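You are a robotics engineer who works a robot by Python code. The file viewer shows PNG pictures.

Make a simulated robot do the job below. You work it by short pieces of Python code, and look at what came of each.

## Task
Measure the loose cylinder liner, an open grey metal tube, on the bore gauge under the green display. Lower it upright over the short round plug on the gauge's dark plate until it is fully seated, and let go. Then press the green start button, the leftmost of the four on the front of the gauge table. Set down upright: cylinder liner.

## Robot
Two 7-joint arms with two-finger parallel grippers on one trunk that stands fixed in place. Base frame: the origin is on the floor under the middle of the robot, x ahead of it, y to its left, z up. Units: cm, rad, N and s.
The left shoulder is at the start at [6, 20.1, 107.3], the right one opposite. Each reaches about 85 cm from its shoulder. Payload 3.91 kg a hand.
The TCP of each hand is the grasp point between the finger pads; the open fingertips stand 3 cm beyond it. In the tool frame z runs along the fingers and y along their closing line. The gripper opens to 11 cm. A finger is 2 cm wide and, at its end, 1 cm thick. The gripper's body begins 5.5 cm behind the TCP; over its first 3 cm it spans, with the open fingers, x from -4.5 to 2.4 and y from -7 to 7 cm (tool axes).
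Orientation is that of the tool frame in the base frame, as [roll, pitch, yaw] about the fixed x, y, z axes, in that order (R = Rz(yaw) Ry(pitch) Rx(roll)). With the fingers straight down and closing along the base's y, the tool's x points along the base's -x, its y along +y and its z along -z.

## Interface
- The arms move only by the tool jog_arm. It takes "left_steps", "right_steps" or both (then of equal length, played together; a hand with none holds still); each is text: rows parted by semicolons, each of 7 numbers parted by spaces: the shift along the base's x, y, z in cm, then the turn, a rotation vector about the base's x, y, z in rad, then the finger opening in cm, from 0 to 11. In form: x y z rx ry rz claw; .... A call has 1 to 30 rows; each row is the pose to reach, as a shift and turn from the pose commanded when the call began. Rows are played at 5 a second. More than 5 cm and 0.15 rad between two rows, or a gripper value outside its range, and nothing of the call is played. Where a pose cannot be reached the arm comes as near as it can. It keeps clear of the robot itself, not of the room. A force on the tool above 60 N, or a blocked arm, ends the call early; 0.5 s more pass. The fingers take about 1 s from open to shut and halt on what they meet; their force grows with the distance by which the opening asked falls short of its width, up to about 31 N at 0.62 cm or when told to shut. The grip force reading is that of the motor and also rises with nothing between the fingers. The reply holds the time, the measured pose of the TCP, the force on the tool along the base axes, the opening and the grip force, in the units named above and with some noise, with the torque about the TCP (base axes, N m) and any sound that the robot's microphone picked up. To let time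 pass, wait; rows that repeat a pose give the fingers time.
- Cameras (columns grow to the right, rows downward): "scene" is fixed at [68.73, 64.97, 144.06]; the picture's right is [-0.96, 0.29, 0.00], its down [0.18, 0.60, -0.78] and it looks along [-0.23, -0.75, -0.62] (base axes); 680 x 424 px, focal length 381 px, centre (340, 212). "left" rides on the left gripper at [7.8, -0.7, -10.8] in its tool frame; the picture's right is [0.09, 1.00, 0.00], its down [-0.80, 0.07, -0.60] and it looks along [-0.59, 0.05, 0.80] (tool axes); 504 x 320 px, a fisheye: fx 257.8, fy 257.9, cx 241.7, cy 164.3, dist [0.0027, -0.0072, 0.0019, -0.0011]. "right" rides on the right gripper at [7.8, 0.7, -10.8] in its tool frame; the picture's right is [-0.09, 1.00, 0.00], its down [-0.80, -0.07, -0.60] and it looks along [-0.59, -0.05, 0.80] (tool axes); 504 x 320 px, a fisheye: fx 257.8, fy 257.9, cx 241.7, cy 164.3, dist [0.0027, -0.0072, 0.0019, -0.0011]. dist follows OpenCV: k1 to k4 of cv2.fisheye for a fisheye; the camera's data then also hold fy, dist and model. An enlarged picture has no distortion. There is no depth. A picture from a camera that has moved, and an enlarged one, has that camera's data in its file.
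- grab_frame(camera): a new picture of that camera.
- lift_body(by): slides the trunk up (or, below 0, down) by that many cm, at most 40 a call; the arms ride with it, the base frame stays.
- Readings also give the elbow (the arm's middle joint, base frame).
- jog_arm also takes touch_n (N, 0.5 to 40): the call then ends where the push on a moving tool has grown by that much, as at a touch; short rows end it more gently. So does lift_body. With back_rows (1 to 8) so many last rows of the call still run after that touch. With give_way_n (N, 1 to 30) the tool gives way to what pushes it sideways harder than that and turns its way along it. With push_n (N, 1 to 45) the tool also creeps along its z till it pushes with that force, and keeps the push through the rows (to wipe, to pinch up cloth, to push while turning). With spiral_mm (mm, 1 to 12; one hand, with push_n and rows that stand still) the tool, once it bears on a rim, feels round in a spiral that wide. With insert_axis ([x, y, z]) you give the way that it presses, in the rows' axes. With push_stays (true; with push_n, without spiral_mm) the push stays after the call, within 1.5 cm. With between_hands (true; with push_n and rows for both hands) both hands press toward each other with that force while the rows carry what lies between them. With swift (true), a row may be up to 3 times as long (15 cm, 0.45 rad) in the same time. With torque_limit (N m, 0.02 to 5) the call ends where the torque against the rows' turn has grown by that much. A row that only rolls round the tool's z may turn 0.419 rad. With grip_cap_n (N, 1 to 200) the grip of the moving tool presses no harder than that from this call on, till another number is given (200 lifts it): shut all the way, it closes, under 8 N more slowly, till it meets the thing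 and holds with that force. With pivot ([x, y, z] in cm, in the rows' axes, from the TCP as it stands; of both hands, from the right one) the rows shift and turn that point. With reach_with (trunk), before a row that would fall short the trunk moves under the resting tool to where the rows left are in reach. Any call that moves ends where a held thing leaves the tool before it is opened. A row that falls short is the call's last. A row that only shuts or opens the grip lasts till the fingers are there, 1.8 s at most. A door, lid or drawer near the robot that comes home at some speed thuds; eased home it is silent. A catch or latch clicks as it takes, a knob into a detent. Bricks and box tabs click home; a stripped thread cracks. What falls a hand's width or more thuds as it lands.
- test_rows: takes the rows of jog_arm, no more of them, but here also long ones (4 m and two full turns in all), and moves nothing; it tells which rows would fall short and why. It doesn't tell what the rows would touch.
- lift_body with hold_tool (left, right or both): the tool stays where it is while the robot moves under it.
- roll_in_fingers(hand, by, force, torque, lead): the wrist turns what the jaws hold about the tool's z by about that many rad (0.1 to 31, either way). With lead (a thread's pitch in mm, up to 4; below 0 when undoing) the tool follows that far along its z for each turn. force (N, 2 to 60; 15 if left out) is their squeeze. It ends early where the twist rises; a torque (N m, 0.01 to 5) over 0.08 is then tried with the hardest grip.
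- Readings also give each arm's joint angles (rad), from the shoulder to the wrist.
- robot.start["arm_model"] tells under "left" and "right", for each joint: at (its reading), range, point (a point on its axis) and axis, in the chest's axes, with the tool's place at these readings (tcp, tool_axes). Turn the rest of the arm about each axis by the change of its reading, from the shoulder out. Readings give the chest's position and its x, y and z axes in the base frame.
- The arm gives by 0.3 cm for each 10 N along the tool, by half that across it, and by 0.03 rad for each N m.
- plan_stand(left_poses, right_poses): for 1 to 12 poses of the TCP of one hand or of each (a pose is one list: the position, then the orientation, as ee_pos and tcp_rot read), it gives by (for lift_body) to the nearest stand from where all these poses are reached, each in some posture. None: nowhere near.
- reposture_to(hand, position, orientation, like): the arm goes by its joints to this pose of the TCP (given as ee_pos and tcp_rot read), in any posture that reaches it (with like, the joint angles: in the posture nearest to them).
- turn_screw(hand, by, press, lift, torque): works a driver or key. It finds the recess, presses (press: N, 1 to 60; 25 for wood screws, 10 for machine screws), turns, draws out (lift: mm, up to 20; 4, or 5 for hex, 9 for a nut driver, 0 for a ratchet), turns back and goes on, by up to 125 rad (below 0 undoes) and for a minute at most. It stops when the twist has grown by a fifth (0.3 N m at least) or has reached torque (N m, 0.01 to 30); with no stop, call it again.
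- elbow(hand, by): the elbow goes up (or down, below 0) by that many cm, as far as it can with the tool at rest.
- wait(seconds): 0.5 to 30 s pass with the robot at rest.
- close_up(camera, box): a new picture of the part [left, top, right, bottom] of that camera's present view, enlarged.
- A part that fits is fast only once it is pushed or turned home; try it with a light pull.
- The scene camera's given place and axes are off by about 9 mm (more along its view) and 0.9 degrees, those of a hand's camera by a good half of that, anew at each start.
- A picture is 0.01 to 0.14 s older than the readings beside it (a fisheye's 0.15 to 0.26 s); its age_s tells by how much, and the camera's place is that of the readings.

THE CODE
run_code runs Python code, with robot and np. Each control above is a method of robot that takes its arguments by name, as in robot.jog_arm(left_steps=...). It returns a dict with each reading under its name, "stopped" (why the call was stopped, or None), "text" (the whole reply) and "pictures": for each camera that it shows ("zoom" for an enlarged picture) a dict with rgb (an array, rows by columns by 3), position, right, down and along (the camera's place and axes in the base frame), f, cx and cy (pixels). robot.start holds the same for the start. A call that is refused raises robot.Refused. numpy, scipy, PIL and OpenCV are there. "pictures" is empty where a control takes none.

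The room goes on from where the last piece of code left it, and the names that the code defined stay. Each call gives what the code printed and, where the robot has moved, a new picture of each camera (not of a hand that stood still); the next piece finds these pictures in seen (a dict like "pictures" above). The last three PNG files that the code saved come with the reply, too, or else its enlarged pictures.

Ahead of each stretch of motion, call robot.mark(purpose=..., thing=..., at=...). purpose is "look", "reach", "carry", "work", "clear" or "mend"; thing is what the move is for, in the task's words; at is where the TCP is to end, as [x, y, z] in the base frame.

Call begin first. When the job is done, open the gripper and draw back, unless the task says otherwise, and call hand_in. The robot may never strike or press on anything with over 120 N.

Request:
begin()

```text
The code runs in /workdir/runs/start0.
time: 0.0
left_ee_pos: [41.04, 30.89, 107.19]
left_tcp_rot: [3.14, 0.0, 3.141]
left_ft_force: [0.2, -0.4, 0.2]
left_torque: [0.02, -0.01, 0.0]
left_gripper_width: 11.01
left_grasp_force: 0.0
left_joint angles: [0.059, 0.166, -0.035, 1.744, -0.367, 1.22, 0.031]
left_elbow: [11.73, 32.23, 138.43]
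right_ee_pos: [40.01, -38.35, 116.74]
right_tcp_rot: [3.141, -0.001, 3.141]
right_ft_force: [-0.1, 0.0, 0.1]
right_torque: [-0.03, 0.01, 0.01]
right_gripper_width: 11.01
right_grasp_force: 0.0
right_joint angles: [0.234, 0.098, 0.037, 1.445, -0.347, 1.529, -0.195]
right_elbow: [9.37, -32.46, 138.57]
trunk travel left (down, up): [-51.7, 7.3]
chest position: [0.19, -0.02, 107.17]
chest axes: [[1.0, -0.0002, -0.0014], [0.0002, 1.0, 0.0001], [0.0014, -0.0001, 1.0]]
at 0 s; pictures: scene, right, left
```

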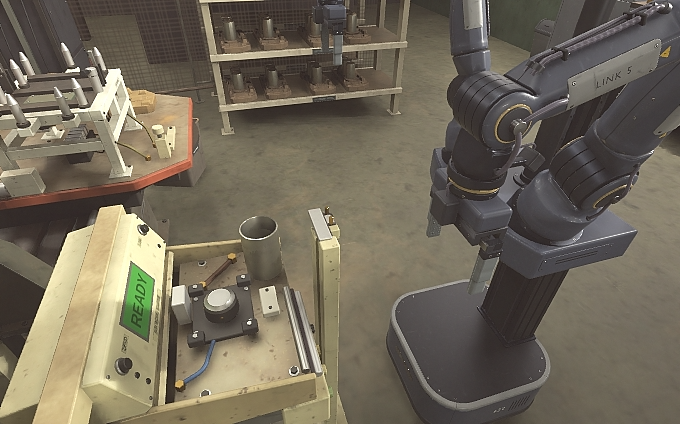

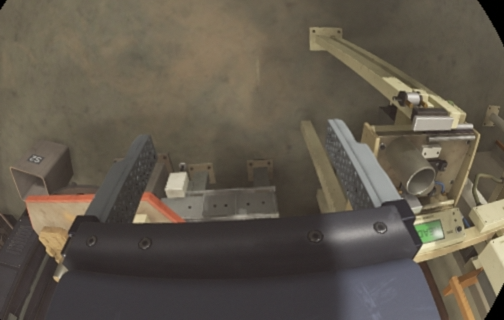

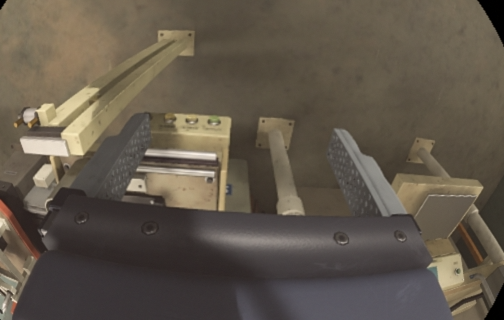

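```python
import pickle, cv2
from PIL import Image
print(robot.start.keys())
for k,p in robot.start['pictures'].items():
    print(k, {kk:(vv if kk!='rgb' else vv.shape) for kk,vv in p.items()})
print(robot.start['arm_model'])
z1=robot.close_up(camera='scene',box=[150,190,360,424])
z2=robot.close_up(camera='left',box=[120,90,260,220])
z3=robot.close_up(camera='right',box=[360,80,500,250])
for z in (z1,z2,z3):
    print(z['text']); p=z['pictures']['zoom']; print({kk:(vv if kk!='rgb' else vv.shape) for kk,vv in p.items()})
```

```text
dict_keys(['stopped', 'text', 'time', 'left_ee_pos', 'left_tcp_rot', 'left_ft_force', 'left_torque', 'left_gripper_width', 'left_grasp_force', 'left_joint angles', 'left_elbow', 'right_ee_pos', 'right_tcp_rot', 'right_ft_force', 'right_torque', 'right_gripper_width', 'right_grasp_force', 'right_joint angles', 'right_elbow', 'trunk travel left (down, up)', 'chest position', 'chest axes', 'pictures', 'arm_model'])
scene {'position': array([ 68.73,  64.97, 144.06]), 'right': array([-0.9577,  0.2879,  0.    ]), 'down': array([ 0.1795,  0.5969, -0.782 ]), 'along': array([-0.2251, -0.7489, -0.6233]), 'f': 380.9, 'cx': 340.0, 'cy': 212.0, 'age_s': 0.137, 'rgb': (424, 680, 3)}
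right {'position': array([ 32.25, -37.85, 127.48]), 'right': array([ 8.800e-02,  9.961e-01, -5.000e-04]), 'down': array([ 0.8015, -0.0705,  0.5937]), 'along': array([ 0.5914, -0.0526, -0.8047]), 'f': 257.8, 'cx': 241.7, 'cy': 164.3, 'fy': 257.9, 'dist': array([ 0.0027, -0.0072,  0.0019, -0.0011]), 'model': 'fisheye', 'age_s': 0.165, 'rgb': (320, 504, 3)}
left {'position': array([ 33.19,  30.2 , 117.94]), 'right': array([-8.710e-02,  9.962e-01,  2.000e-04]), 'down': array([0.8014, 0.07  , 0.594 ]), 'along': array([ 0.5917,  0.0519, -0.8045]), 'f': 257.8, 'cx': 241.7, 'cy': 164.3, 'fy': 257.9, 'dist': array([ 0.0027, -0.0072,  0.0019, -0.0011]), 'model': 'fisheye', 'age_s': 0.221, 'rgb': (320, 504, 3)}
{'left': {'at': [0.05952, 0.16563, -0.03491, 1.74428, -0.36582, 1.21981, 0.03072], 'range': [[-2.25147, 2.25147], [-1.46608, 2.05949], [-2.56563, 2.56563], [0.03491, 2.6529], [-2.86234, 2.86234], [-2.00713, 2.00713], [-3.00197, 3.00197]], 'point': [[5.87, 14.63, -15.09], [5.85, 20.15, 0.03], [7.51, 23.68, 9.39], [11.37, 31.9, 31.24], [20.75, 31.61, 27.82], [40.68, 30.99, 20.56], [40.69, 30.99, 13.56]], 'axis': [[-0.0013, 0.343, 0.9393], [-0.059, 0.9377, -0.3425], [-0.1633, -0.3475, -0.9234], [-0.0933, 0.9371, -0.3362], [-0.9392, 0.0292, 0.3421], [0.0311, 0.9995, -0.0001], [-0.0018, 0.0001, 1.0]], 'slides': [False, False, False, False, False, False, False], 'tcp': [40.71, 30.99, 0.06], 'tool_axes': [[-1.0, 0.0003, -0.0018], [0.0003, 1.0, -0.0001], [0.0018, -0.0001, -1.0]]}, 'right': {'at': [0.23387, 0.09791, 0.03613, 1.44583, -0.3468, 1.52838, -0.19548], 'range': [[-2.25147, 2.25147], [-1.46608, 2.05949], [-2.56563, 2.56563], [0.03491, 2.6529], [-2.86234, 2.86234], [-2.00713, 2.00713], [-3.00197, 3.00197]], 'point': [[5.87, -14.61, -15.09], [5.85, -20.13, 0.03], [6.81, -23.8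, 9.44], [9.02, -32.38, 31.38], [18.81, -34.32, 30.97], [39.61, -38.43, 30.11], [39.62, -38.44, 23.11]], 'axis': [[0.0013, 0.3428, -0.9394], [0.2314, 0.9138, 0.3338], [0.0938, -0.3624, 0.9273], [0.1962, 0.9198, 0.3397], [0.9802, -0.1941, -0.0406], [0.1943, 0.981, 0.0001], [0.0018, -0.0002, -1.0]], 'slides': [False, False, False, False, False, False, False], 'tcp': [39.64, -38.44, 9.61], 'tool_axes': [[-1.0, 0.0, -0.0018], [0.0, 1.0, -0.0002], [0.0018, -0.0002, -1.0]]}}
1.81 times; it has an f, cx and cy of its own
{'position': array([ 68.73,  64.97, 144.06]), 'right': array([-0.9577,  0.2879,  0.    ]), 'down': array([ 0.1795,  0.5969, -0.782 ]), 'along': array([-0.2251, -0.7489, -0.6233]), 'f': 690.2, 'cx': 494.0, 'cy': 39.9, 'age_s': 0.137, 'rgb': (424, 680, 3)}
3.26 times; it has an f, cx and cy of its own
{'position': array([ 33.19,  30.2 , 117.94]), 'right': array([-8.710e-02,  9.962e-01,  2.000e-04]), 'down': array([0.8014, 0.07  , 0.594 ]), 'along': array([ 0.5917,  0.0519, -0.8045]), 'f': 840.2, 'cx': 442.2, 'cy': 287.0, 'age_s': 0.221, 'rgb': (504, 504, 3)}
1.62 times; it has an f, cx and cy of its own
{'position': array([ 32.25, -37.85, 127.48]), 'right': array([ 8.800e-02,  9.961e-01, -5.000e-04]), 'down': array([ 0.8015, -0.0705,  0.5937]), 'along': array([ 0.5914, -0.0526, -0.8047]), 'f': 418.5, 'cx': -206.8, 'cy': 249.6, 'age_s': 0.165, 'rgb': (504, 504, 3)}
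at 0 s; pictures: 002_zoom.png, 003_zoom.png, 004_zoom.png
```

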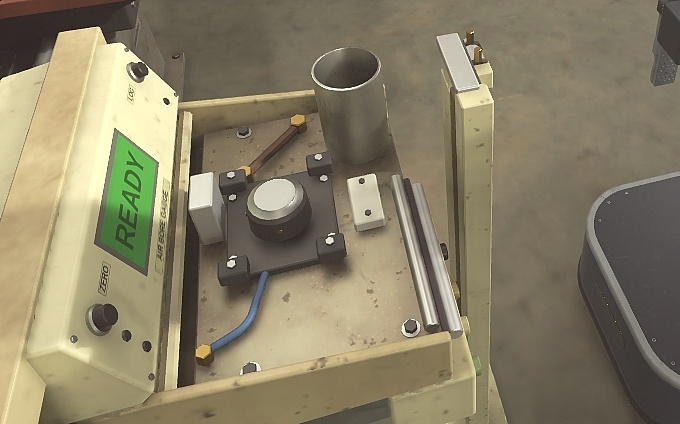

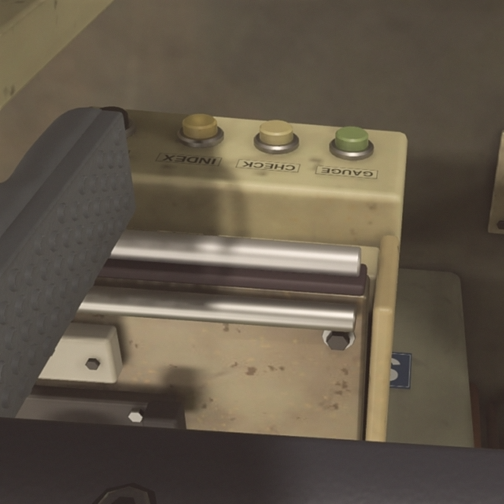

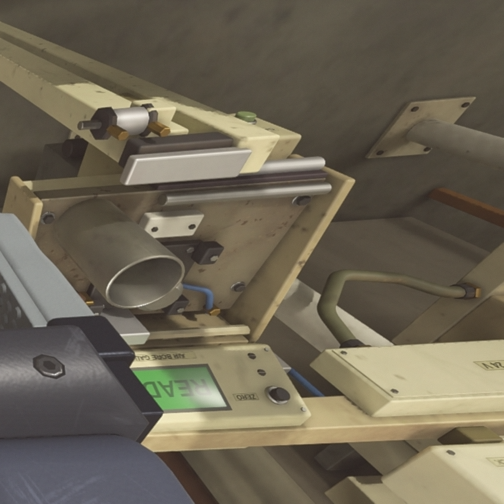

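```python
def ray(p,u,v):
    if p.get('model')=='fisheye':
        K=np.array([[p['f'],0,p['cx']],[0,p['fy'],p['cy']],[0,0,1]])
        x,y=cv2.fisheye.undistortPoints(np.array([[[u,v]]],float),K,np.array(p['dist']))[0,0]
    else:
        x=(u-p['cx'])/p['f']; y=(v-p['cy'])/p['f']
    d=x*np.array(p['right'])+y*np.array(p['down'])+np.array(p['along'])
    return np.array(p['position'],float), d/np.linalg.norm(d)
def proj(p,X):
    X=np.atleast_2d(np.array(X,float))-np.array(p['position'])
    c=np.stack([X@p['right'],X@p['down'],X@p['along']],1)
    if p.get('model')=='fisheye':
        r=np.hypot(c[:,0],c[:,1]); th=np.arctan2(r,c[:,2]); k=p['dist']
        td=th*(1+k[0]*th**2+k[1]*th**4+k[2]*th**6+k[3]*th**8)
        return np.stack([p['cx']+p['f']*td*c[:,0]/r,p['cy']+p['fy']*td*c[:,1]/r],1)
    return np.stack([p['cx']+p['f']*c[:,0]/c[:,2],p['cy']+p['f']*c[:,1]/c[:,2]],1)
def tri(*rays):
    A=np.zeros((3,3));b=np.zeros(3)
    for o,d in rays:
        M=np.eye(3)-np.outer(d,d);A+=M;b+=M@o
    X=np.linalg.solve(A,b)
    return X,[float(np.linalg.norm(np.cross(X-o,d))) for o,d in rays]
def onz(p,u,v,z):
    o,d=ray(p,u,v); return o+d*(z-o[2])/d[2]
def zoom(c,box):
    return robot.close_up(camera=c,box=box)['pictures']['zoom']
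S0=robot.start['pictures']
Z1,Z2,Z3=[z['pictures']['zoom'] for z in (z1,z2,z3)]
sa=zoom('scene',[205,205,319,290])
sb=zoom('scene',[165,270,285,355])
ra=zoom('right',[395,140,455,210])
np.set_printoptions(precision=2,suppress=True)
print(tri(ray(Z1,346,68),ray(Z3,144,282)))
print('bolt',tri(ray(Z1,411,326),ray(Z2,338,340),ray(Z3,302,201)))
print('green',tri(ray(Z1,476,364),ray(Z2,351,135),ray(Z3,246,115)))
print('white bolt',tri(ray(Z1,368,212),ray(Z2,93,365),ray(Z3,193,223)))
print('post top',tri(ray(Z1,457,62),ray(Z3,186,166)))
```

```text
(array([67.8 ,  0.26, 90.23]), [0.10936218763293405, 0.10936218763290433])
bolt (array([66.3 , 27.32, 78.55]), [0.5109484508572439, 0.6379371533329677, 0.21246357325050294])
green (array([59.23, 26.84, 65.62]), [0.4890165315831587, 0.6027773546575368, 0.48455849980162724])
white bolt (array([68.06, 13.08, 79.95]), [0.6448975718889728, 0.8719310192362437, 0.5337582443727316])
post top (array([54.21,  0.49, 87.97]), [0.01737695676298873, 0.017376956762997834])
at 0 s; pictures: 005_zoom.png, 006_zoom.png, 007_zoom.png
```

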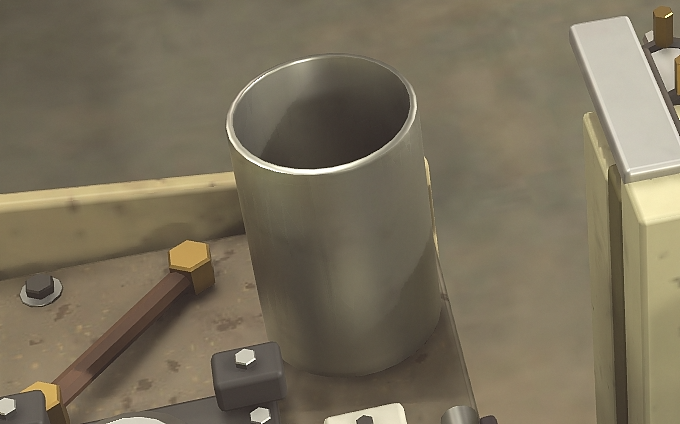

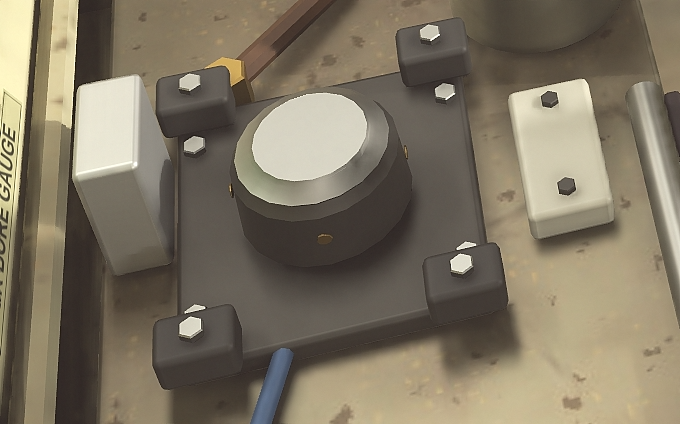

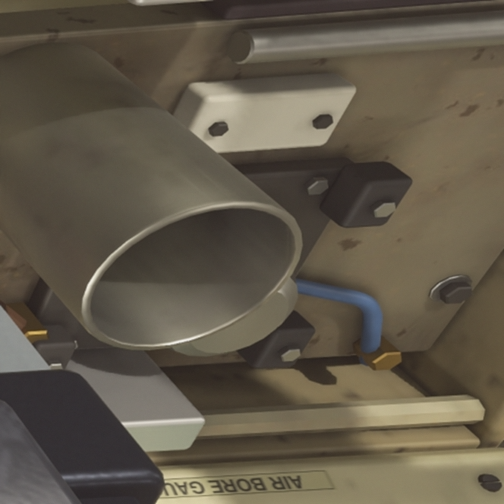

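```python
sc=zoom('scene',[250,320,364,424])
la=zoom('left',[130,105,230,205])
rb=zoom('right',[405,95,480,175])
```

```text
at 0 s; pictures: 008_zoom.png, 009_zoom.png, 010_zoom.png
```

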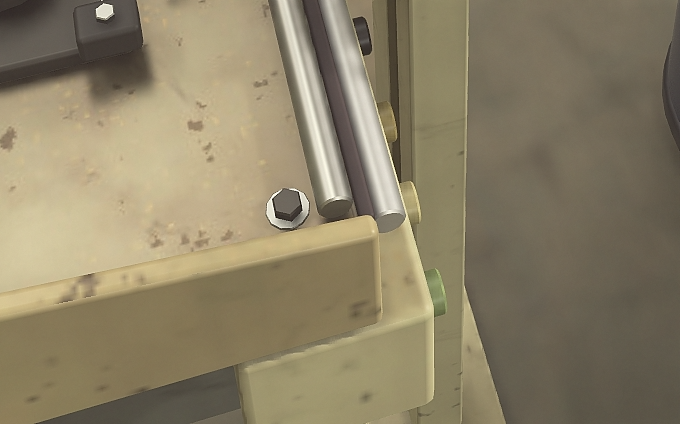

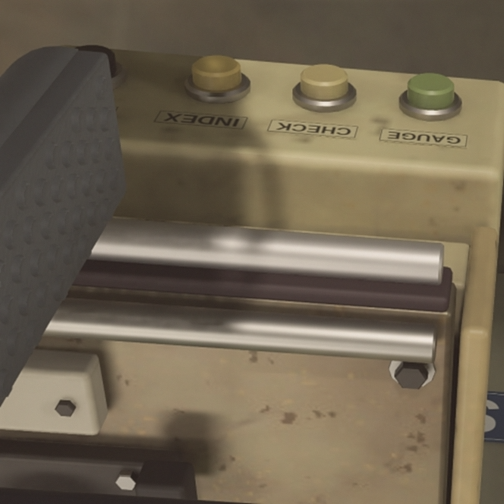

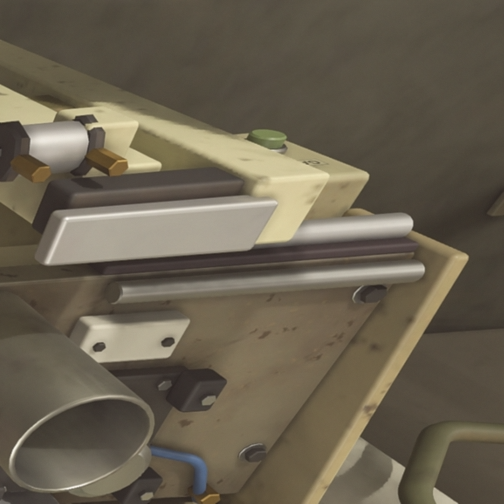

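```python
from scipy.optimize import least_squares
from scipy.spatial.transform import Rotation as Rot
def adj(p,d):
    q=dict(p); R=Rot.from_rotvec(d[3:]).as_matrix()
    q['position']=np.array(p['position'])+d[:3]
    for k in('right','down','along'): q[k]=R@np.array(p[k])
    return q
obs={'hexFL':[(0,sc,287,201),(1,la,411,375),(2,rb,374,294)],
 'wbL':[(0,sb,567,185),(1,la,65,409),(2,ra,324,121)],
 'wbR':[(0,sb,550,97),(2,ra,220,129)],
 'cbFL':[(0,sb,461,262),(2,ra,386,209)],
 'pbFL':[(0,sb,467,247),(2,ra,319,186),(1,la,125,482)],
 'cbBL':[(0,sb,190,326),(2,ra,292,355)],
 'green':[(0,sc,440,291),(1,la,431,84),(2,rb,268,135)],
 'check':[(0,sc,416,202),(1,la,324,75)],
 'index':[(0,sc,392,120),(1,la,216,66)],
 'bar1':[(0,sc,390,220),(1,la,442,262)],
 'bar2':[(0,sc,336,207),(1,la,434,342)],
 'post1':[(0,sa,571,26),(2,rb,38,263)],
 'post2':[(0,sa,628,17),(2,rb,53,212)],
 'post3':[(0,sa,625,170),(2,rb,253,247)],
}
names=list(obs)
X0=np.array([tri(*[ray(p,u,v) for c,p,u,v in obs[n]])[0] for n in names])
sig=np.array([[.6,.6,.6,.012,.012,.012],[.35,.35,.35,.006,.006,.006],[.35,.35,.35,.006,.006,.006]])
def res(x):
    D=x[:18].reshape(3,6);X=x[18:].reshape(-1,3);r=list((D/sig).ravel())
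    for n,P in zip(names,X):
        for c,p,u,v in obs[n]: r+=list((proj(adj(p,D[c]),P)[0]-[u,v])/1.5)
    return np.array(r)
s=least_squares(res,np.r_[np.zeros(18),X0.ravel()])
D=s.x[:18].reshape(3,6);X=s.x[18:].reshape(-1,3)
print(np.round(D,4).tolist(),s.cost)
for n,P,P0 in zip(names,X,X0):print(n,P,P0)
print(s.fun[18:])
for nm,p in(('sa',sa),('sb',sb),('ra',ra)):
    Image.fromarray(p['rgb']).resize((p['rgb'].shape[1]*2,p['rgb'].shape[0]*2),Image.LANCZOS).save(nm+'.png')
```

```text
[[-0.0594, -0.2177, 0.4688, -0.0107, 0.01, 0.0021], [0.0642, 0.0417, -0.2748, -0.0005, 0.0012, 0.0019], [-0.0439, 0.0324, 0.1153, 0.0034, -0.0018, -0.001]] 4.372771178863267
hexFL [65.67 26.93 79.57] [66.24 27.32 78.68]
wbL [67.7  12.82 80.85] [68.2  13.05 80.02]
wbR [67.7   8.01 80.9 ] [68.3   8.75 79.64]
cbFL [72.2  16.64 82.4 ] [72.79 17.39 81.27]
pbFL [71.97 14.66 80.66] [72.5  14.9  79.86]
cbBL [82.24 16.67 82.39] [82.88 17.34 81.3 ]
green [58.54 26.51 66.84] [59.09 26.94 65.56]
check [58.5  21.52 66.88] [59.34 21.49 64.76]
index [58.51 16.5  66.88] [59.34 16.29 64.69]
bar1 [61.24 27.95 77.5 ] [62.06 28.17 76.09]
bar2 [63.65 27.9  79.76] [64.47 28.13 78.53]
post1 [55.07 -6.1  89.35] [55.6  -5.31 87.98]
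post2 [52.18 -6.27 89.14] [52.68 -5.46 87.73]
post3 [55.09  4.95 89.65] [55.57  5.81 88.42]
[-0.35  0.19 -0.32  0.05  0.32 -0.59 -0.2  -0.39  0.35 -0.05 -0.04 -0.2
 -0.01 -0.    0.   -0.01 -0.07 -0.03  0.03 -0.09  0.36  0.14 -0.1   0.61
 -0.03 -0.15  0.09  0.05 -0.04  0.15  0.19  0.04 -0.04  0.13 -0.08  0.01
 -0.07 -0.06  0.07 -0.05  0.32  0.36 -0.34  0.23  0.03  0.03 -0.04  0.02
 -0.28 -0.3   0.32 -0.22 -0.73 -0.19  0.24 -0.78 -0.07 -0.01  0.02 -0.06
  0.76  0.13 -0.26  0.83]
at 0 s; pictures: sa.png, sb.png, ra.png
```

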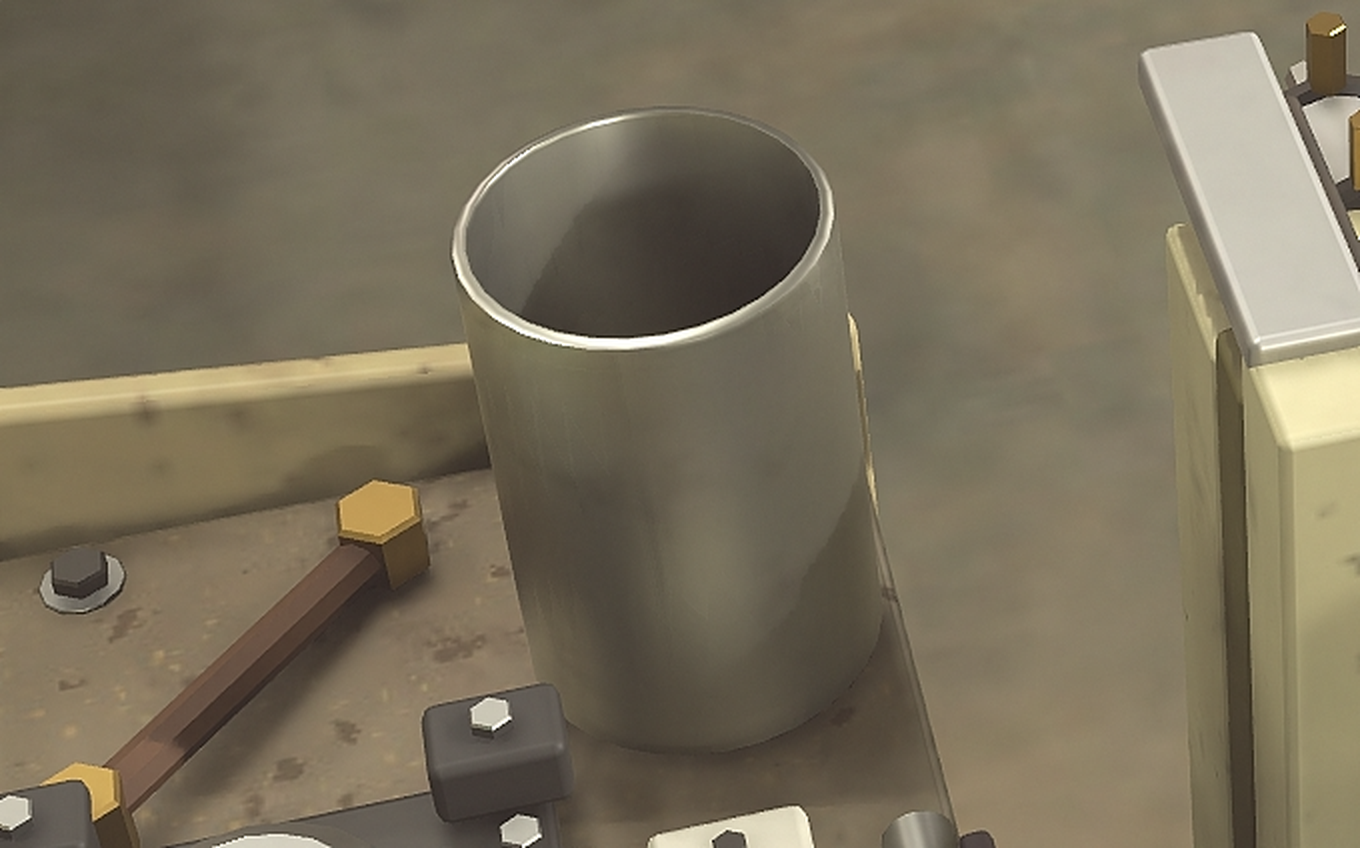

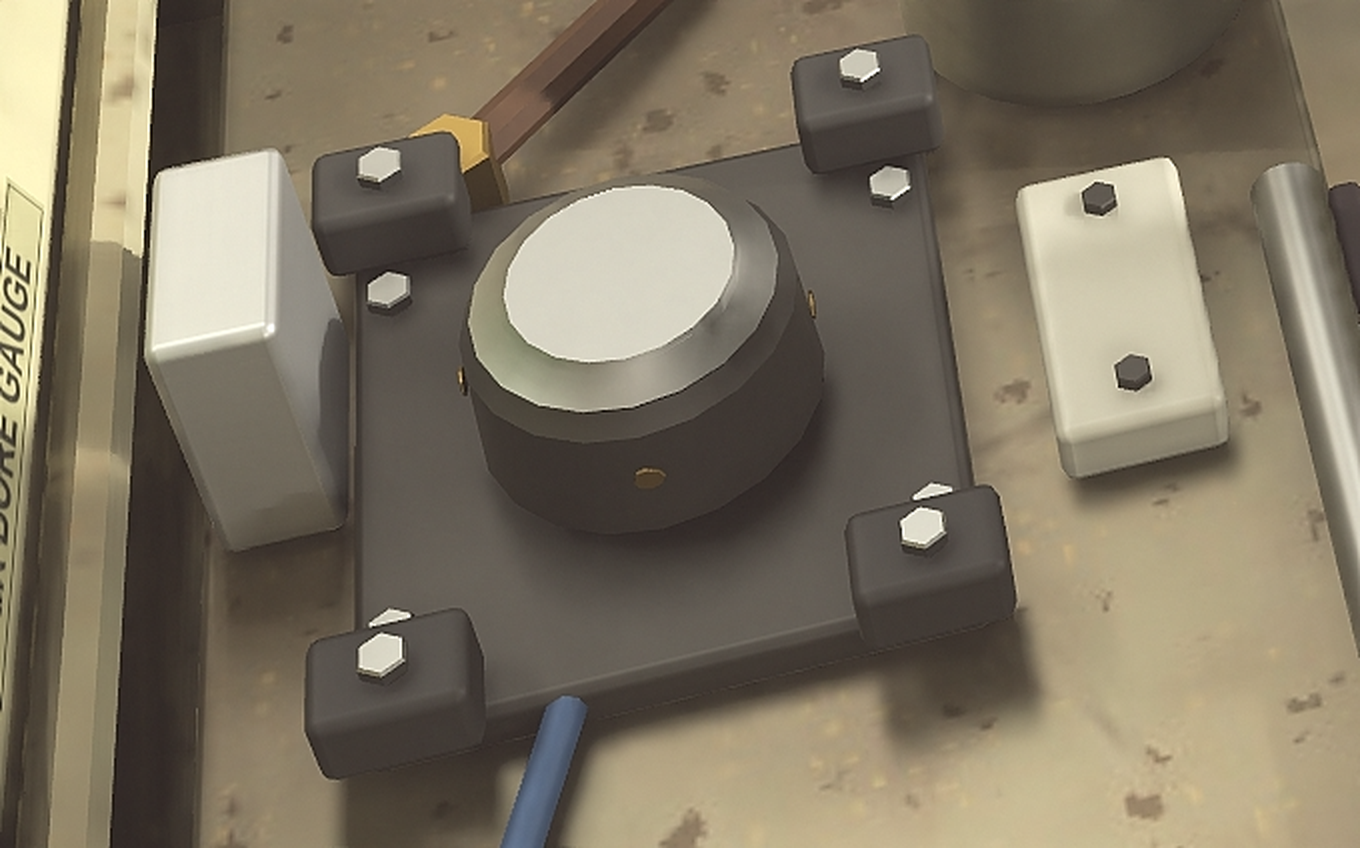

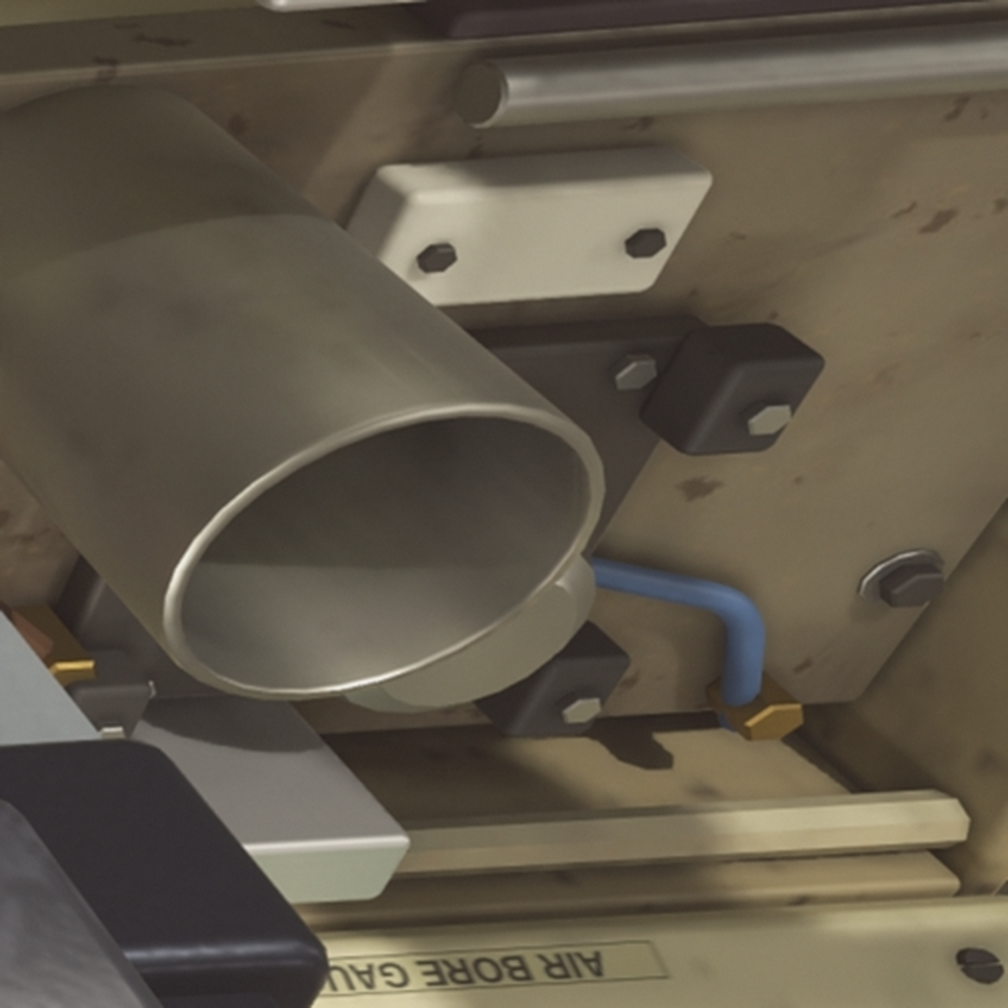

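```python
SA,SB,RA=adj(sa,D[0]),adj(sb,D[0]),adj(ra,D[2])
rim_s=np.array([(452,255),(466,205),(520,151),(590,118),(670,106),(750,118),(810,155),(835,205),(818,258),(770,303),(700,338),(620,351),(540,340),(480,308)])/2
rim_r=np.array([(163,612),(180,556),(240,490),(340,432),(460,404),(540,412),(590,445),(605,490),(585,550),(500,625),(400,682),(300,700),(220,686),(175,655)])/2
def circres(c,sets):
    r=[]
    for p,pts in sets:
        for u,v in pts:
            P=onz(p,u,v,c[2]); r.append(np.hypot(*(P[:2]-c[:2]))-c[3])
    return np.array(r)
s=least_squares(circres,[68,0,91,4],args=([(SA,rim_s),(RA,rim_r)],)); print('rim',s.x,s.fun); L=s.x
inn=np.array([(467,255),(530,155),(670,112),(820,205),(765,295),(620,338),(540,326)])/2
print('inner',[np.hypot(*(onz(SA,u,v,L[2])[:2]-L[:2])) for u,v in inn])
bot=np.array([(580,728),(630,747),(690,754),(760,744),(830,707),(875,650)])/2
s=least_squares(lambda z:circres(np.r_[L[:2],z,L[3]],[(SA,bot)]),[79]);print('bottom',s.x,s.fun)
for u,v in[(922,526),(380,654),(378,163),(859,65)]: print(onz(SB,u/2,v/2,82.4))
for u,v in[(933,495),(390,620),(388,288),(889,182)]: print(onz(SB,u/2,v/2,80.66))
top=np.array([(503,295),(520,245),(575,200),(645,185),(710,205),(735,250),(715,305),(660,347),(590,362),(530,342)])/2
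mid=np.array([(468,320),(478,365),(520,400),(590,412),(670,395),(740,345),(777,275),(770,225)])/2
sh=np.array([(461,345),(472,385),(510,425),(595,443),(685,423),(755,377),(795,305)])/2
base=np.array([(488,470),(525,510),(610,535),(700,520),(775,470),(815,410),(825,360)])/2
for nm,pts in(('top',top),('mid',mid),('sh',sh),('base',base)):
    for z in(80,82,84,86):
        s=least_squares(lambda c:circres(np.r_[c[:2],z,c[2]],[(SB,pts)]),[77,10,3]);print(nm,z,s.x,np.abs(s.fun).max().round(2))
ZZ1=adj(Z1,D[0]);ZZ3=adj(Z3,D[2])
print('zero knob',tri(ray(ZZ1,104,316),ray(ZZ3,281,395)))
print('white blk top',tri(ray(SB,271/2,331/2),ray(RA,407/2,840/2)))
print('disp corner',tri(ray(ZZ1,147,275),ray(ZZ3,208,364)),tri(ray(ZZ1,93,242),ray(ZZ3,231,410)))
```

```text
rim [67.26 -0.44 91.43  4.05] [-0.01 -0.07 -0.06  0.02  0.05  0.03  0.01  0.07  0.03 -0.01  0.05  0.05
  0.   -0.    0.01  0.06  0.04 -0.01 -0.1  -0.11 -0.08 -0.    0.07 -0.09
  0.12  0.03 -0.07 -0.02]
inner [np.float64(3.7317870767543875), np.float64(3.709302904214598), np.float64(3.883806177116034), np.float64(3.7996626719317663), np.float64(3.7685683657415927), np.float64(3.6973251700595466), np.float64(3.6887664168644103)]
bottom [79.02] [-0.   -0.06 -0.04  0.04  0.04  0.04]
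[72.21 16.69 82.4 ]
[82.24 16.72 82.4 ]
[82.31  4.19 82.4 ]
[72.26  4.22 82.4 ]
[72.02 14.66 80.66]
[82.44 14.64 80.66]
[82.48  6.15 80.66]
[72.05  6.17 80.66]
top 80 [77.87  6.45  2.41] 0.04
top 82 [77.58  8.26  2.33] 0.04
top 84 [77.3  10.07  2.26] 0.04
top 86 [77.01 11.87  2.19] 0.04
mid 80 [77.81  6.96  3.23] 0.04
mid 82 [77.53  8.75  3.13] 0.04
mid 84 [77.25 10.54  3.03] 0.03
mid 86 [76.96 12.33  2.93] 0.03
sh 80 [77.68  7.58  3.46] 0.03
sh 82 [77.4   9.35  3.36] 0.03
sh 84 [77.12 11.12  3.25] 0.03
sh 86 [76.84 12.89  3.14] 0.03
base 80 [77.33 10.01  3.46] 0.04
base 82 [77.06 11.7   3.35] 0.04
base 84 [76.79 13.4   3.25] 0.04
base 86 [76.52 15.1   3.14] 0.04
zero knob (array([89.97, 26.56, 92.36]), [0.05522590275523794, 0.055225902755203796])
white blk top (array([83.67, 10.78, 85.21]), [0.008214438314930914, 0.00821443831492262])
disp corner (array([88.66, 19.72, 87.54]), [0.02516202688573036, 0.02516202688571476]) (array([91.37, 19.61, 93.47]), [0.0049454821985730705, 0.004945482198554964])
at 0 s; pictures: none, as the robot has not moved
```

```python
def Rtool(tilt,yaw):
    return Rot.from_euler('z',yaw,degrees=True)*Rot.from_euler('y',-tilt,degrees=True)*Rot.from_matrix(np.diag([-1,1,-1.]))
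R0=Rot.from_euler('xyz',robot.start['left_tcp_rot']);P0=np.array(robot.start['left_ee_pos'])
def rows(poses,P0,R0):
    return '; '.join(' '.join('%.4f'%v for v in np.r_[np.array(P)-P0,(R*R0.inv()).as_rotvec(),g]) for P,R,g in poses)
for t in(22,26,30,35):
    ps=[([62,1.5,98],Rtool(t,-20),11),([67.26,-.44,88.8],Rtool(t,-20),11),([67.26,-.44,96.5],Rtool(t,-20),11),([77.25,10.43,96.5],Rtool(t,-12),11),([77.25,10.43,90],Rtool(t,-12),11)]
    print(t,robot.test_rows(left_steps=rows(ps,P0,R0))['text'])
h1=zoom('scene',[400,120,560,310])
h2=zoom('scene',[290,0,380,75])
for nm,h,cam in(('h1',h1,S0['left']),('h2',h2,S0['right'])):
    im=h['rgb'].copy()
    for P in(cam['position'],robot.start['left_ee_pos'],robot.start['right_ee_pos']):
        u,v=proj(adj(h,D[0]),P)[0];cv2.circle(im,(int(u),int(v)),3,(255,0,0),-1)
    Image.fromarray(im).resize((1360,848)).save(nm+'.png')
print(onz(SA,1283/2,445/2,89),onz(ZZ1,492,102,89))
```

```text
22 every row is in reach
26 every row is in reach
30 every row is in reach
35 every row is in reach
[55.12  7.63 89.  ] [51.49  7.62 89.  ]
at 0 s; pictures: scene, h1.png, h2.png
```

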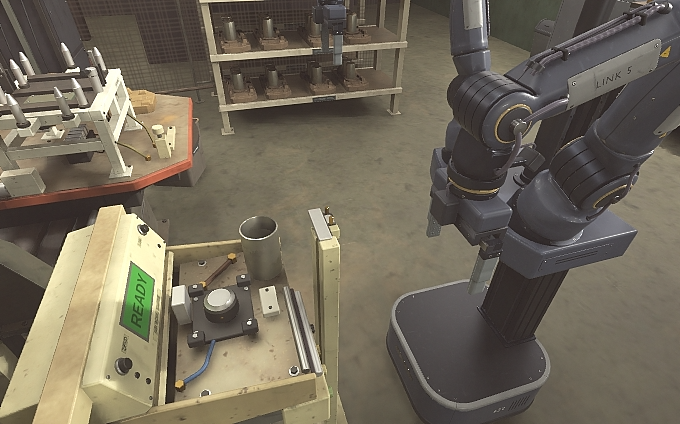

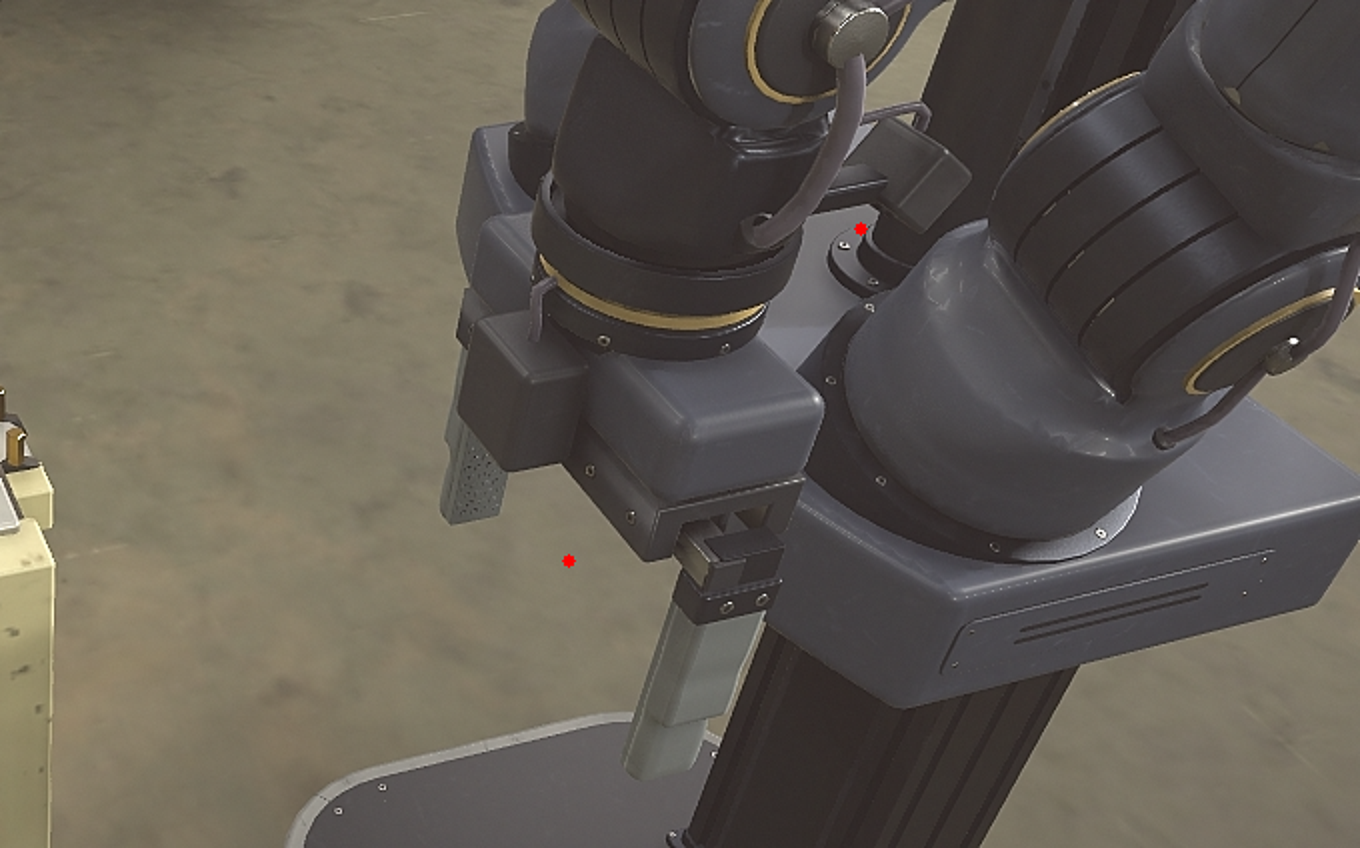

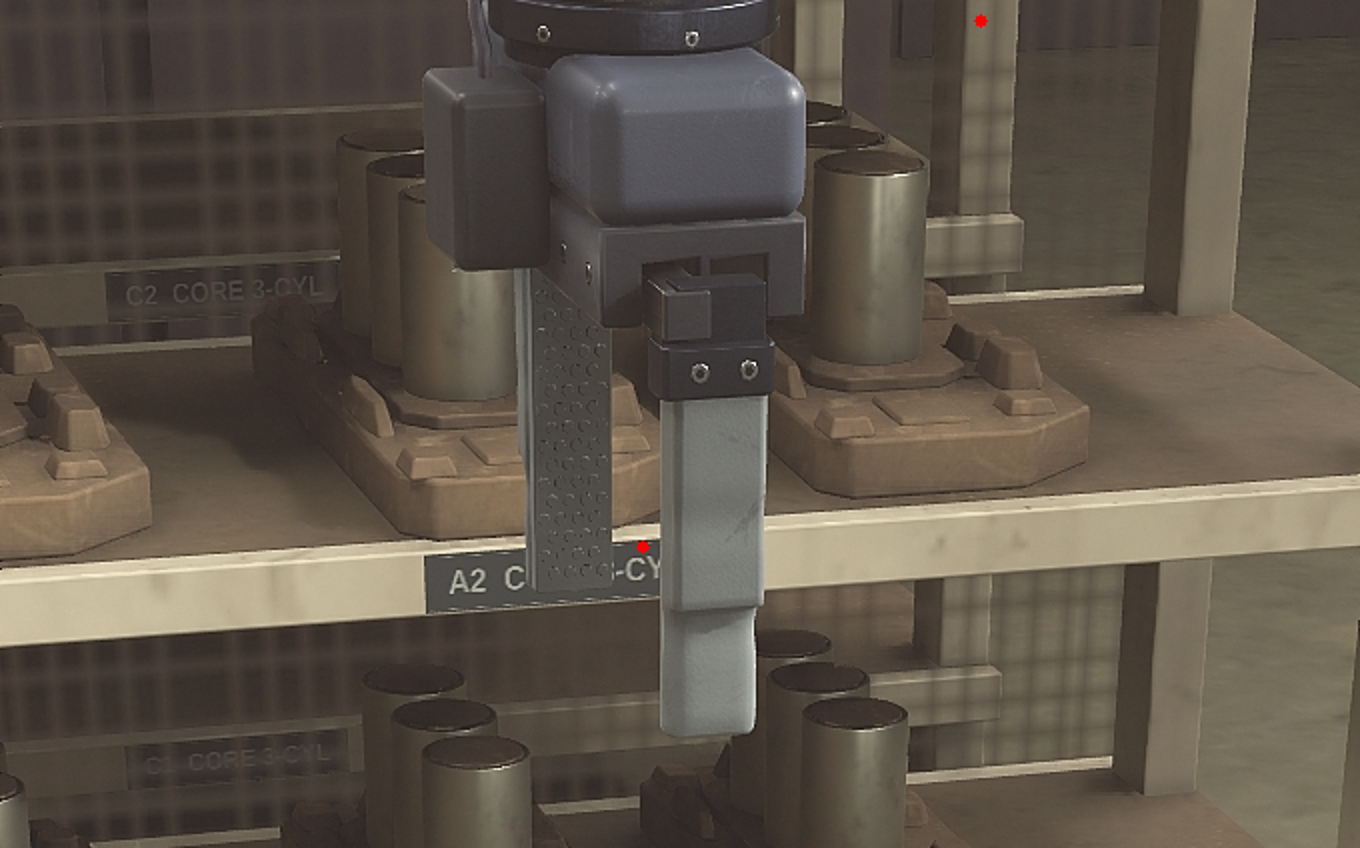

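```python
from scipy.spatial.transform import Slerp
from math import comb
cur={'P':P0.copy(),'R':R0,'g':11.0}
def curve(ctrl,R1,g1,n,ease=True):
    pts=np.array([cur['P']]+[np.array(c,float) for c in ctrl]);m=len(pts)-1
    tt=np.linspace(0,1,400);B=sum(comb(m,i)*np.outer(tt**i*(1-tt)**(m-i),pts[i]) for i in range(m+1))
    sl=np.r_[0,np.cumsum(np.linalg.norm(np.diff(B,axis=0),axis=1))];sl/=sl[-1]
    S=Slerp([0,1],Rot.concatenate([cur['R'],R1]));out=[]
    for k in range(1,n+1):
        s=k/n
        if ease:s=0.25*s+0.75*(0.5-0.5*np.cos(np.pi*s))
        s=min(s,1)
        out.append((np.array([np.interp(s,sl,B[:,j]) for j in range(3)]),S(s),cur['g']+(g1-cur['g'])*s))
    return out
def go(poses,**kw):
    r=robot.jog_arm(left_steps=rows(poses,cur['P'],cur['R']),**kw)
    if r['stopped']: cur.update(P=np.array(r['left_ee_pos']),R=Rot.from_euler('xyz',r['left_tcp_rot']),g=poses[-1][2])
    else: cur.update(P=np.array(poses[-1][0],float),R=poses[-1][1],g=poses[-1][2])
    print('\n'.join(l for l in r['text'].split('\n') if not l.startswith('right_')));print('stopped',r['stopped'])
    return r
Rg=Rtool(28,-18);G=np.array([67.26,-.44,88.7]);zt=Rg.as_matrix()[:,2]
pre=G-9*zt
robot.mark(purpose='reach',thing='cylinder liner',at=G.tolist())
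r=go(curve([pre-8*zt,pre],Rg,11,14))
```

```text
time: 4.0
left_ee_pos: [62.91, 0.77, 96.69]
left_tcp_rot: [3.142, 0.485, 2.827]
left_ft_force: [0.1, 0.0, -0.7]
left_torque: [0.03, 0.02, -0.01]
left_gripper_width: 11.01
left_grasp_force: 0.0
left_joint angles: [-0.34, 0.899, 0.03, 1.34, -0.625, 0.606, 0.426]
left_elbow: [31.05, 19.11, 130.14]
left joints allow a turn about the tool's z of: [3.665, -3.665]
trunk travel left (down, up): [-51.7, 7.3]
chest position: [0.31, -0.06, 107.2]
chest axes: [[1.0, 0.0, -0.0019], [0.0, 1.0, 0.0008], [0.0019, -0.0008, 1.0]]
stopped None
at 4 s; pictures: scene, left
```

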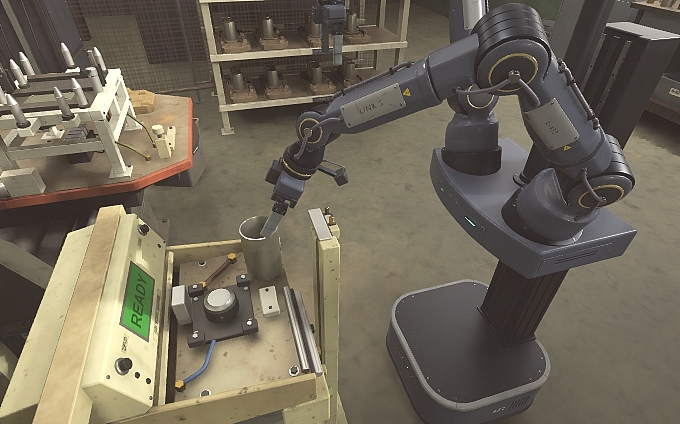

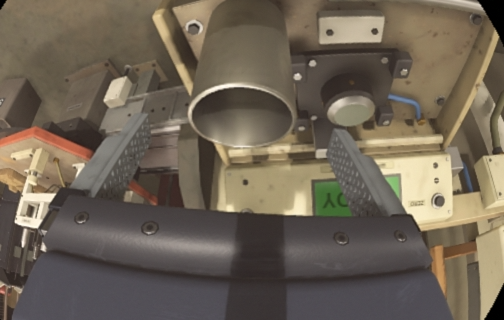

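```python
r1=r;seen1=dict(seen)
lb=zoom('left',[180,55,305,165]);lc=zoom('left',[285,10,425,150]);sd=zoom('scene',[230,160,360,260])
def big(p,nm,k=2):
    Image.fromarray(p['rgb']).resize((p['rgb'].shape[1]*k,p['rgb'].shape[0]*k),Image.LANCZOS).save(nm+'.png')
big(lb,'lb');big(lc,'lc');big(sd,'sd')
print(pre,lb['position'],lc['position'],seen['left']['position'],pre+Rg.apply([7.8,-.7,-10.8]))
```

```text
[63.24  0.87 96.65] [ 51.51   3.89 102.57] [ 51.51   3.89 102.57] [ 51.51   3.89 102.57] [ 51.65   3.89 102.52]
at 4 s; pictures: lb.png, lc.png, sd.png
```

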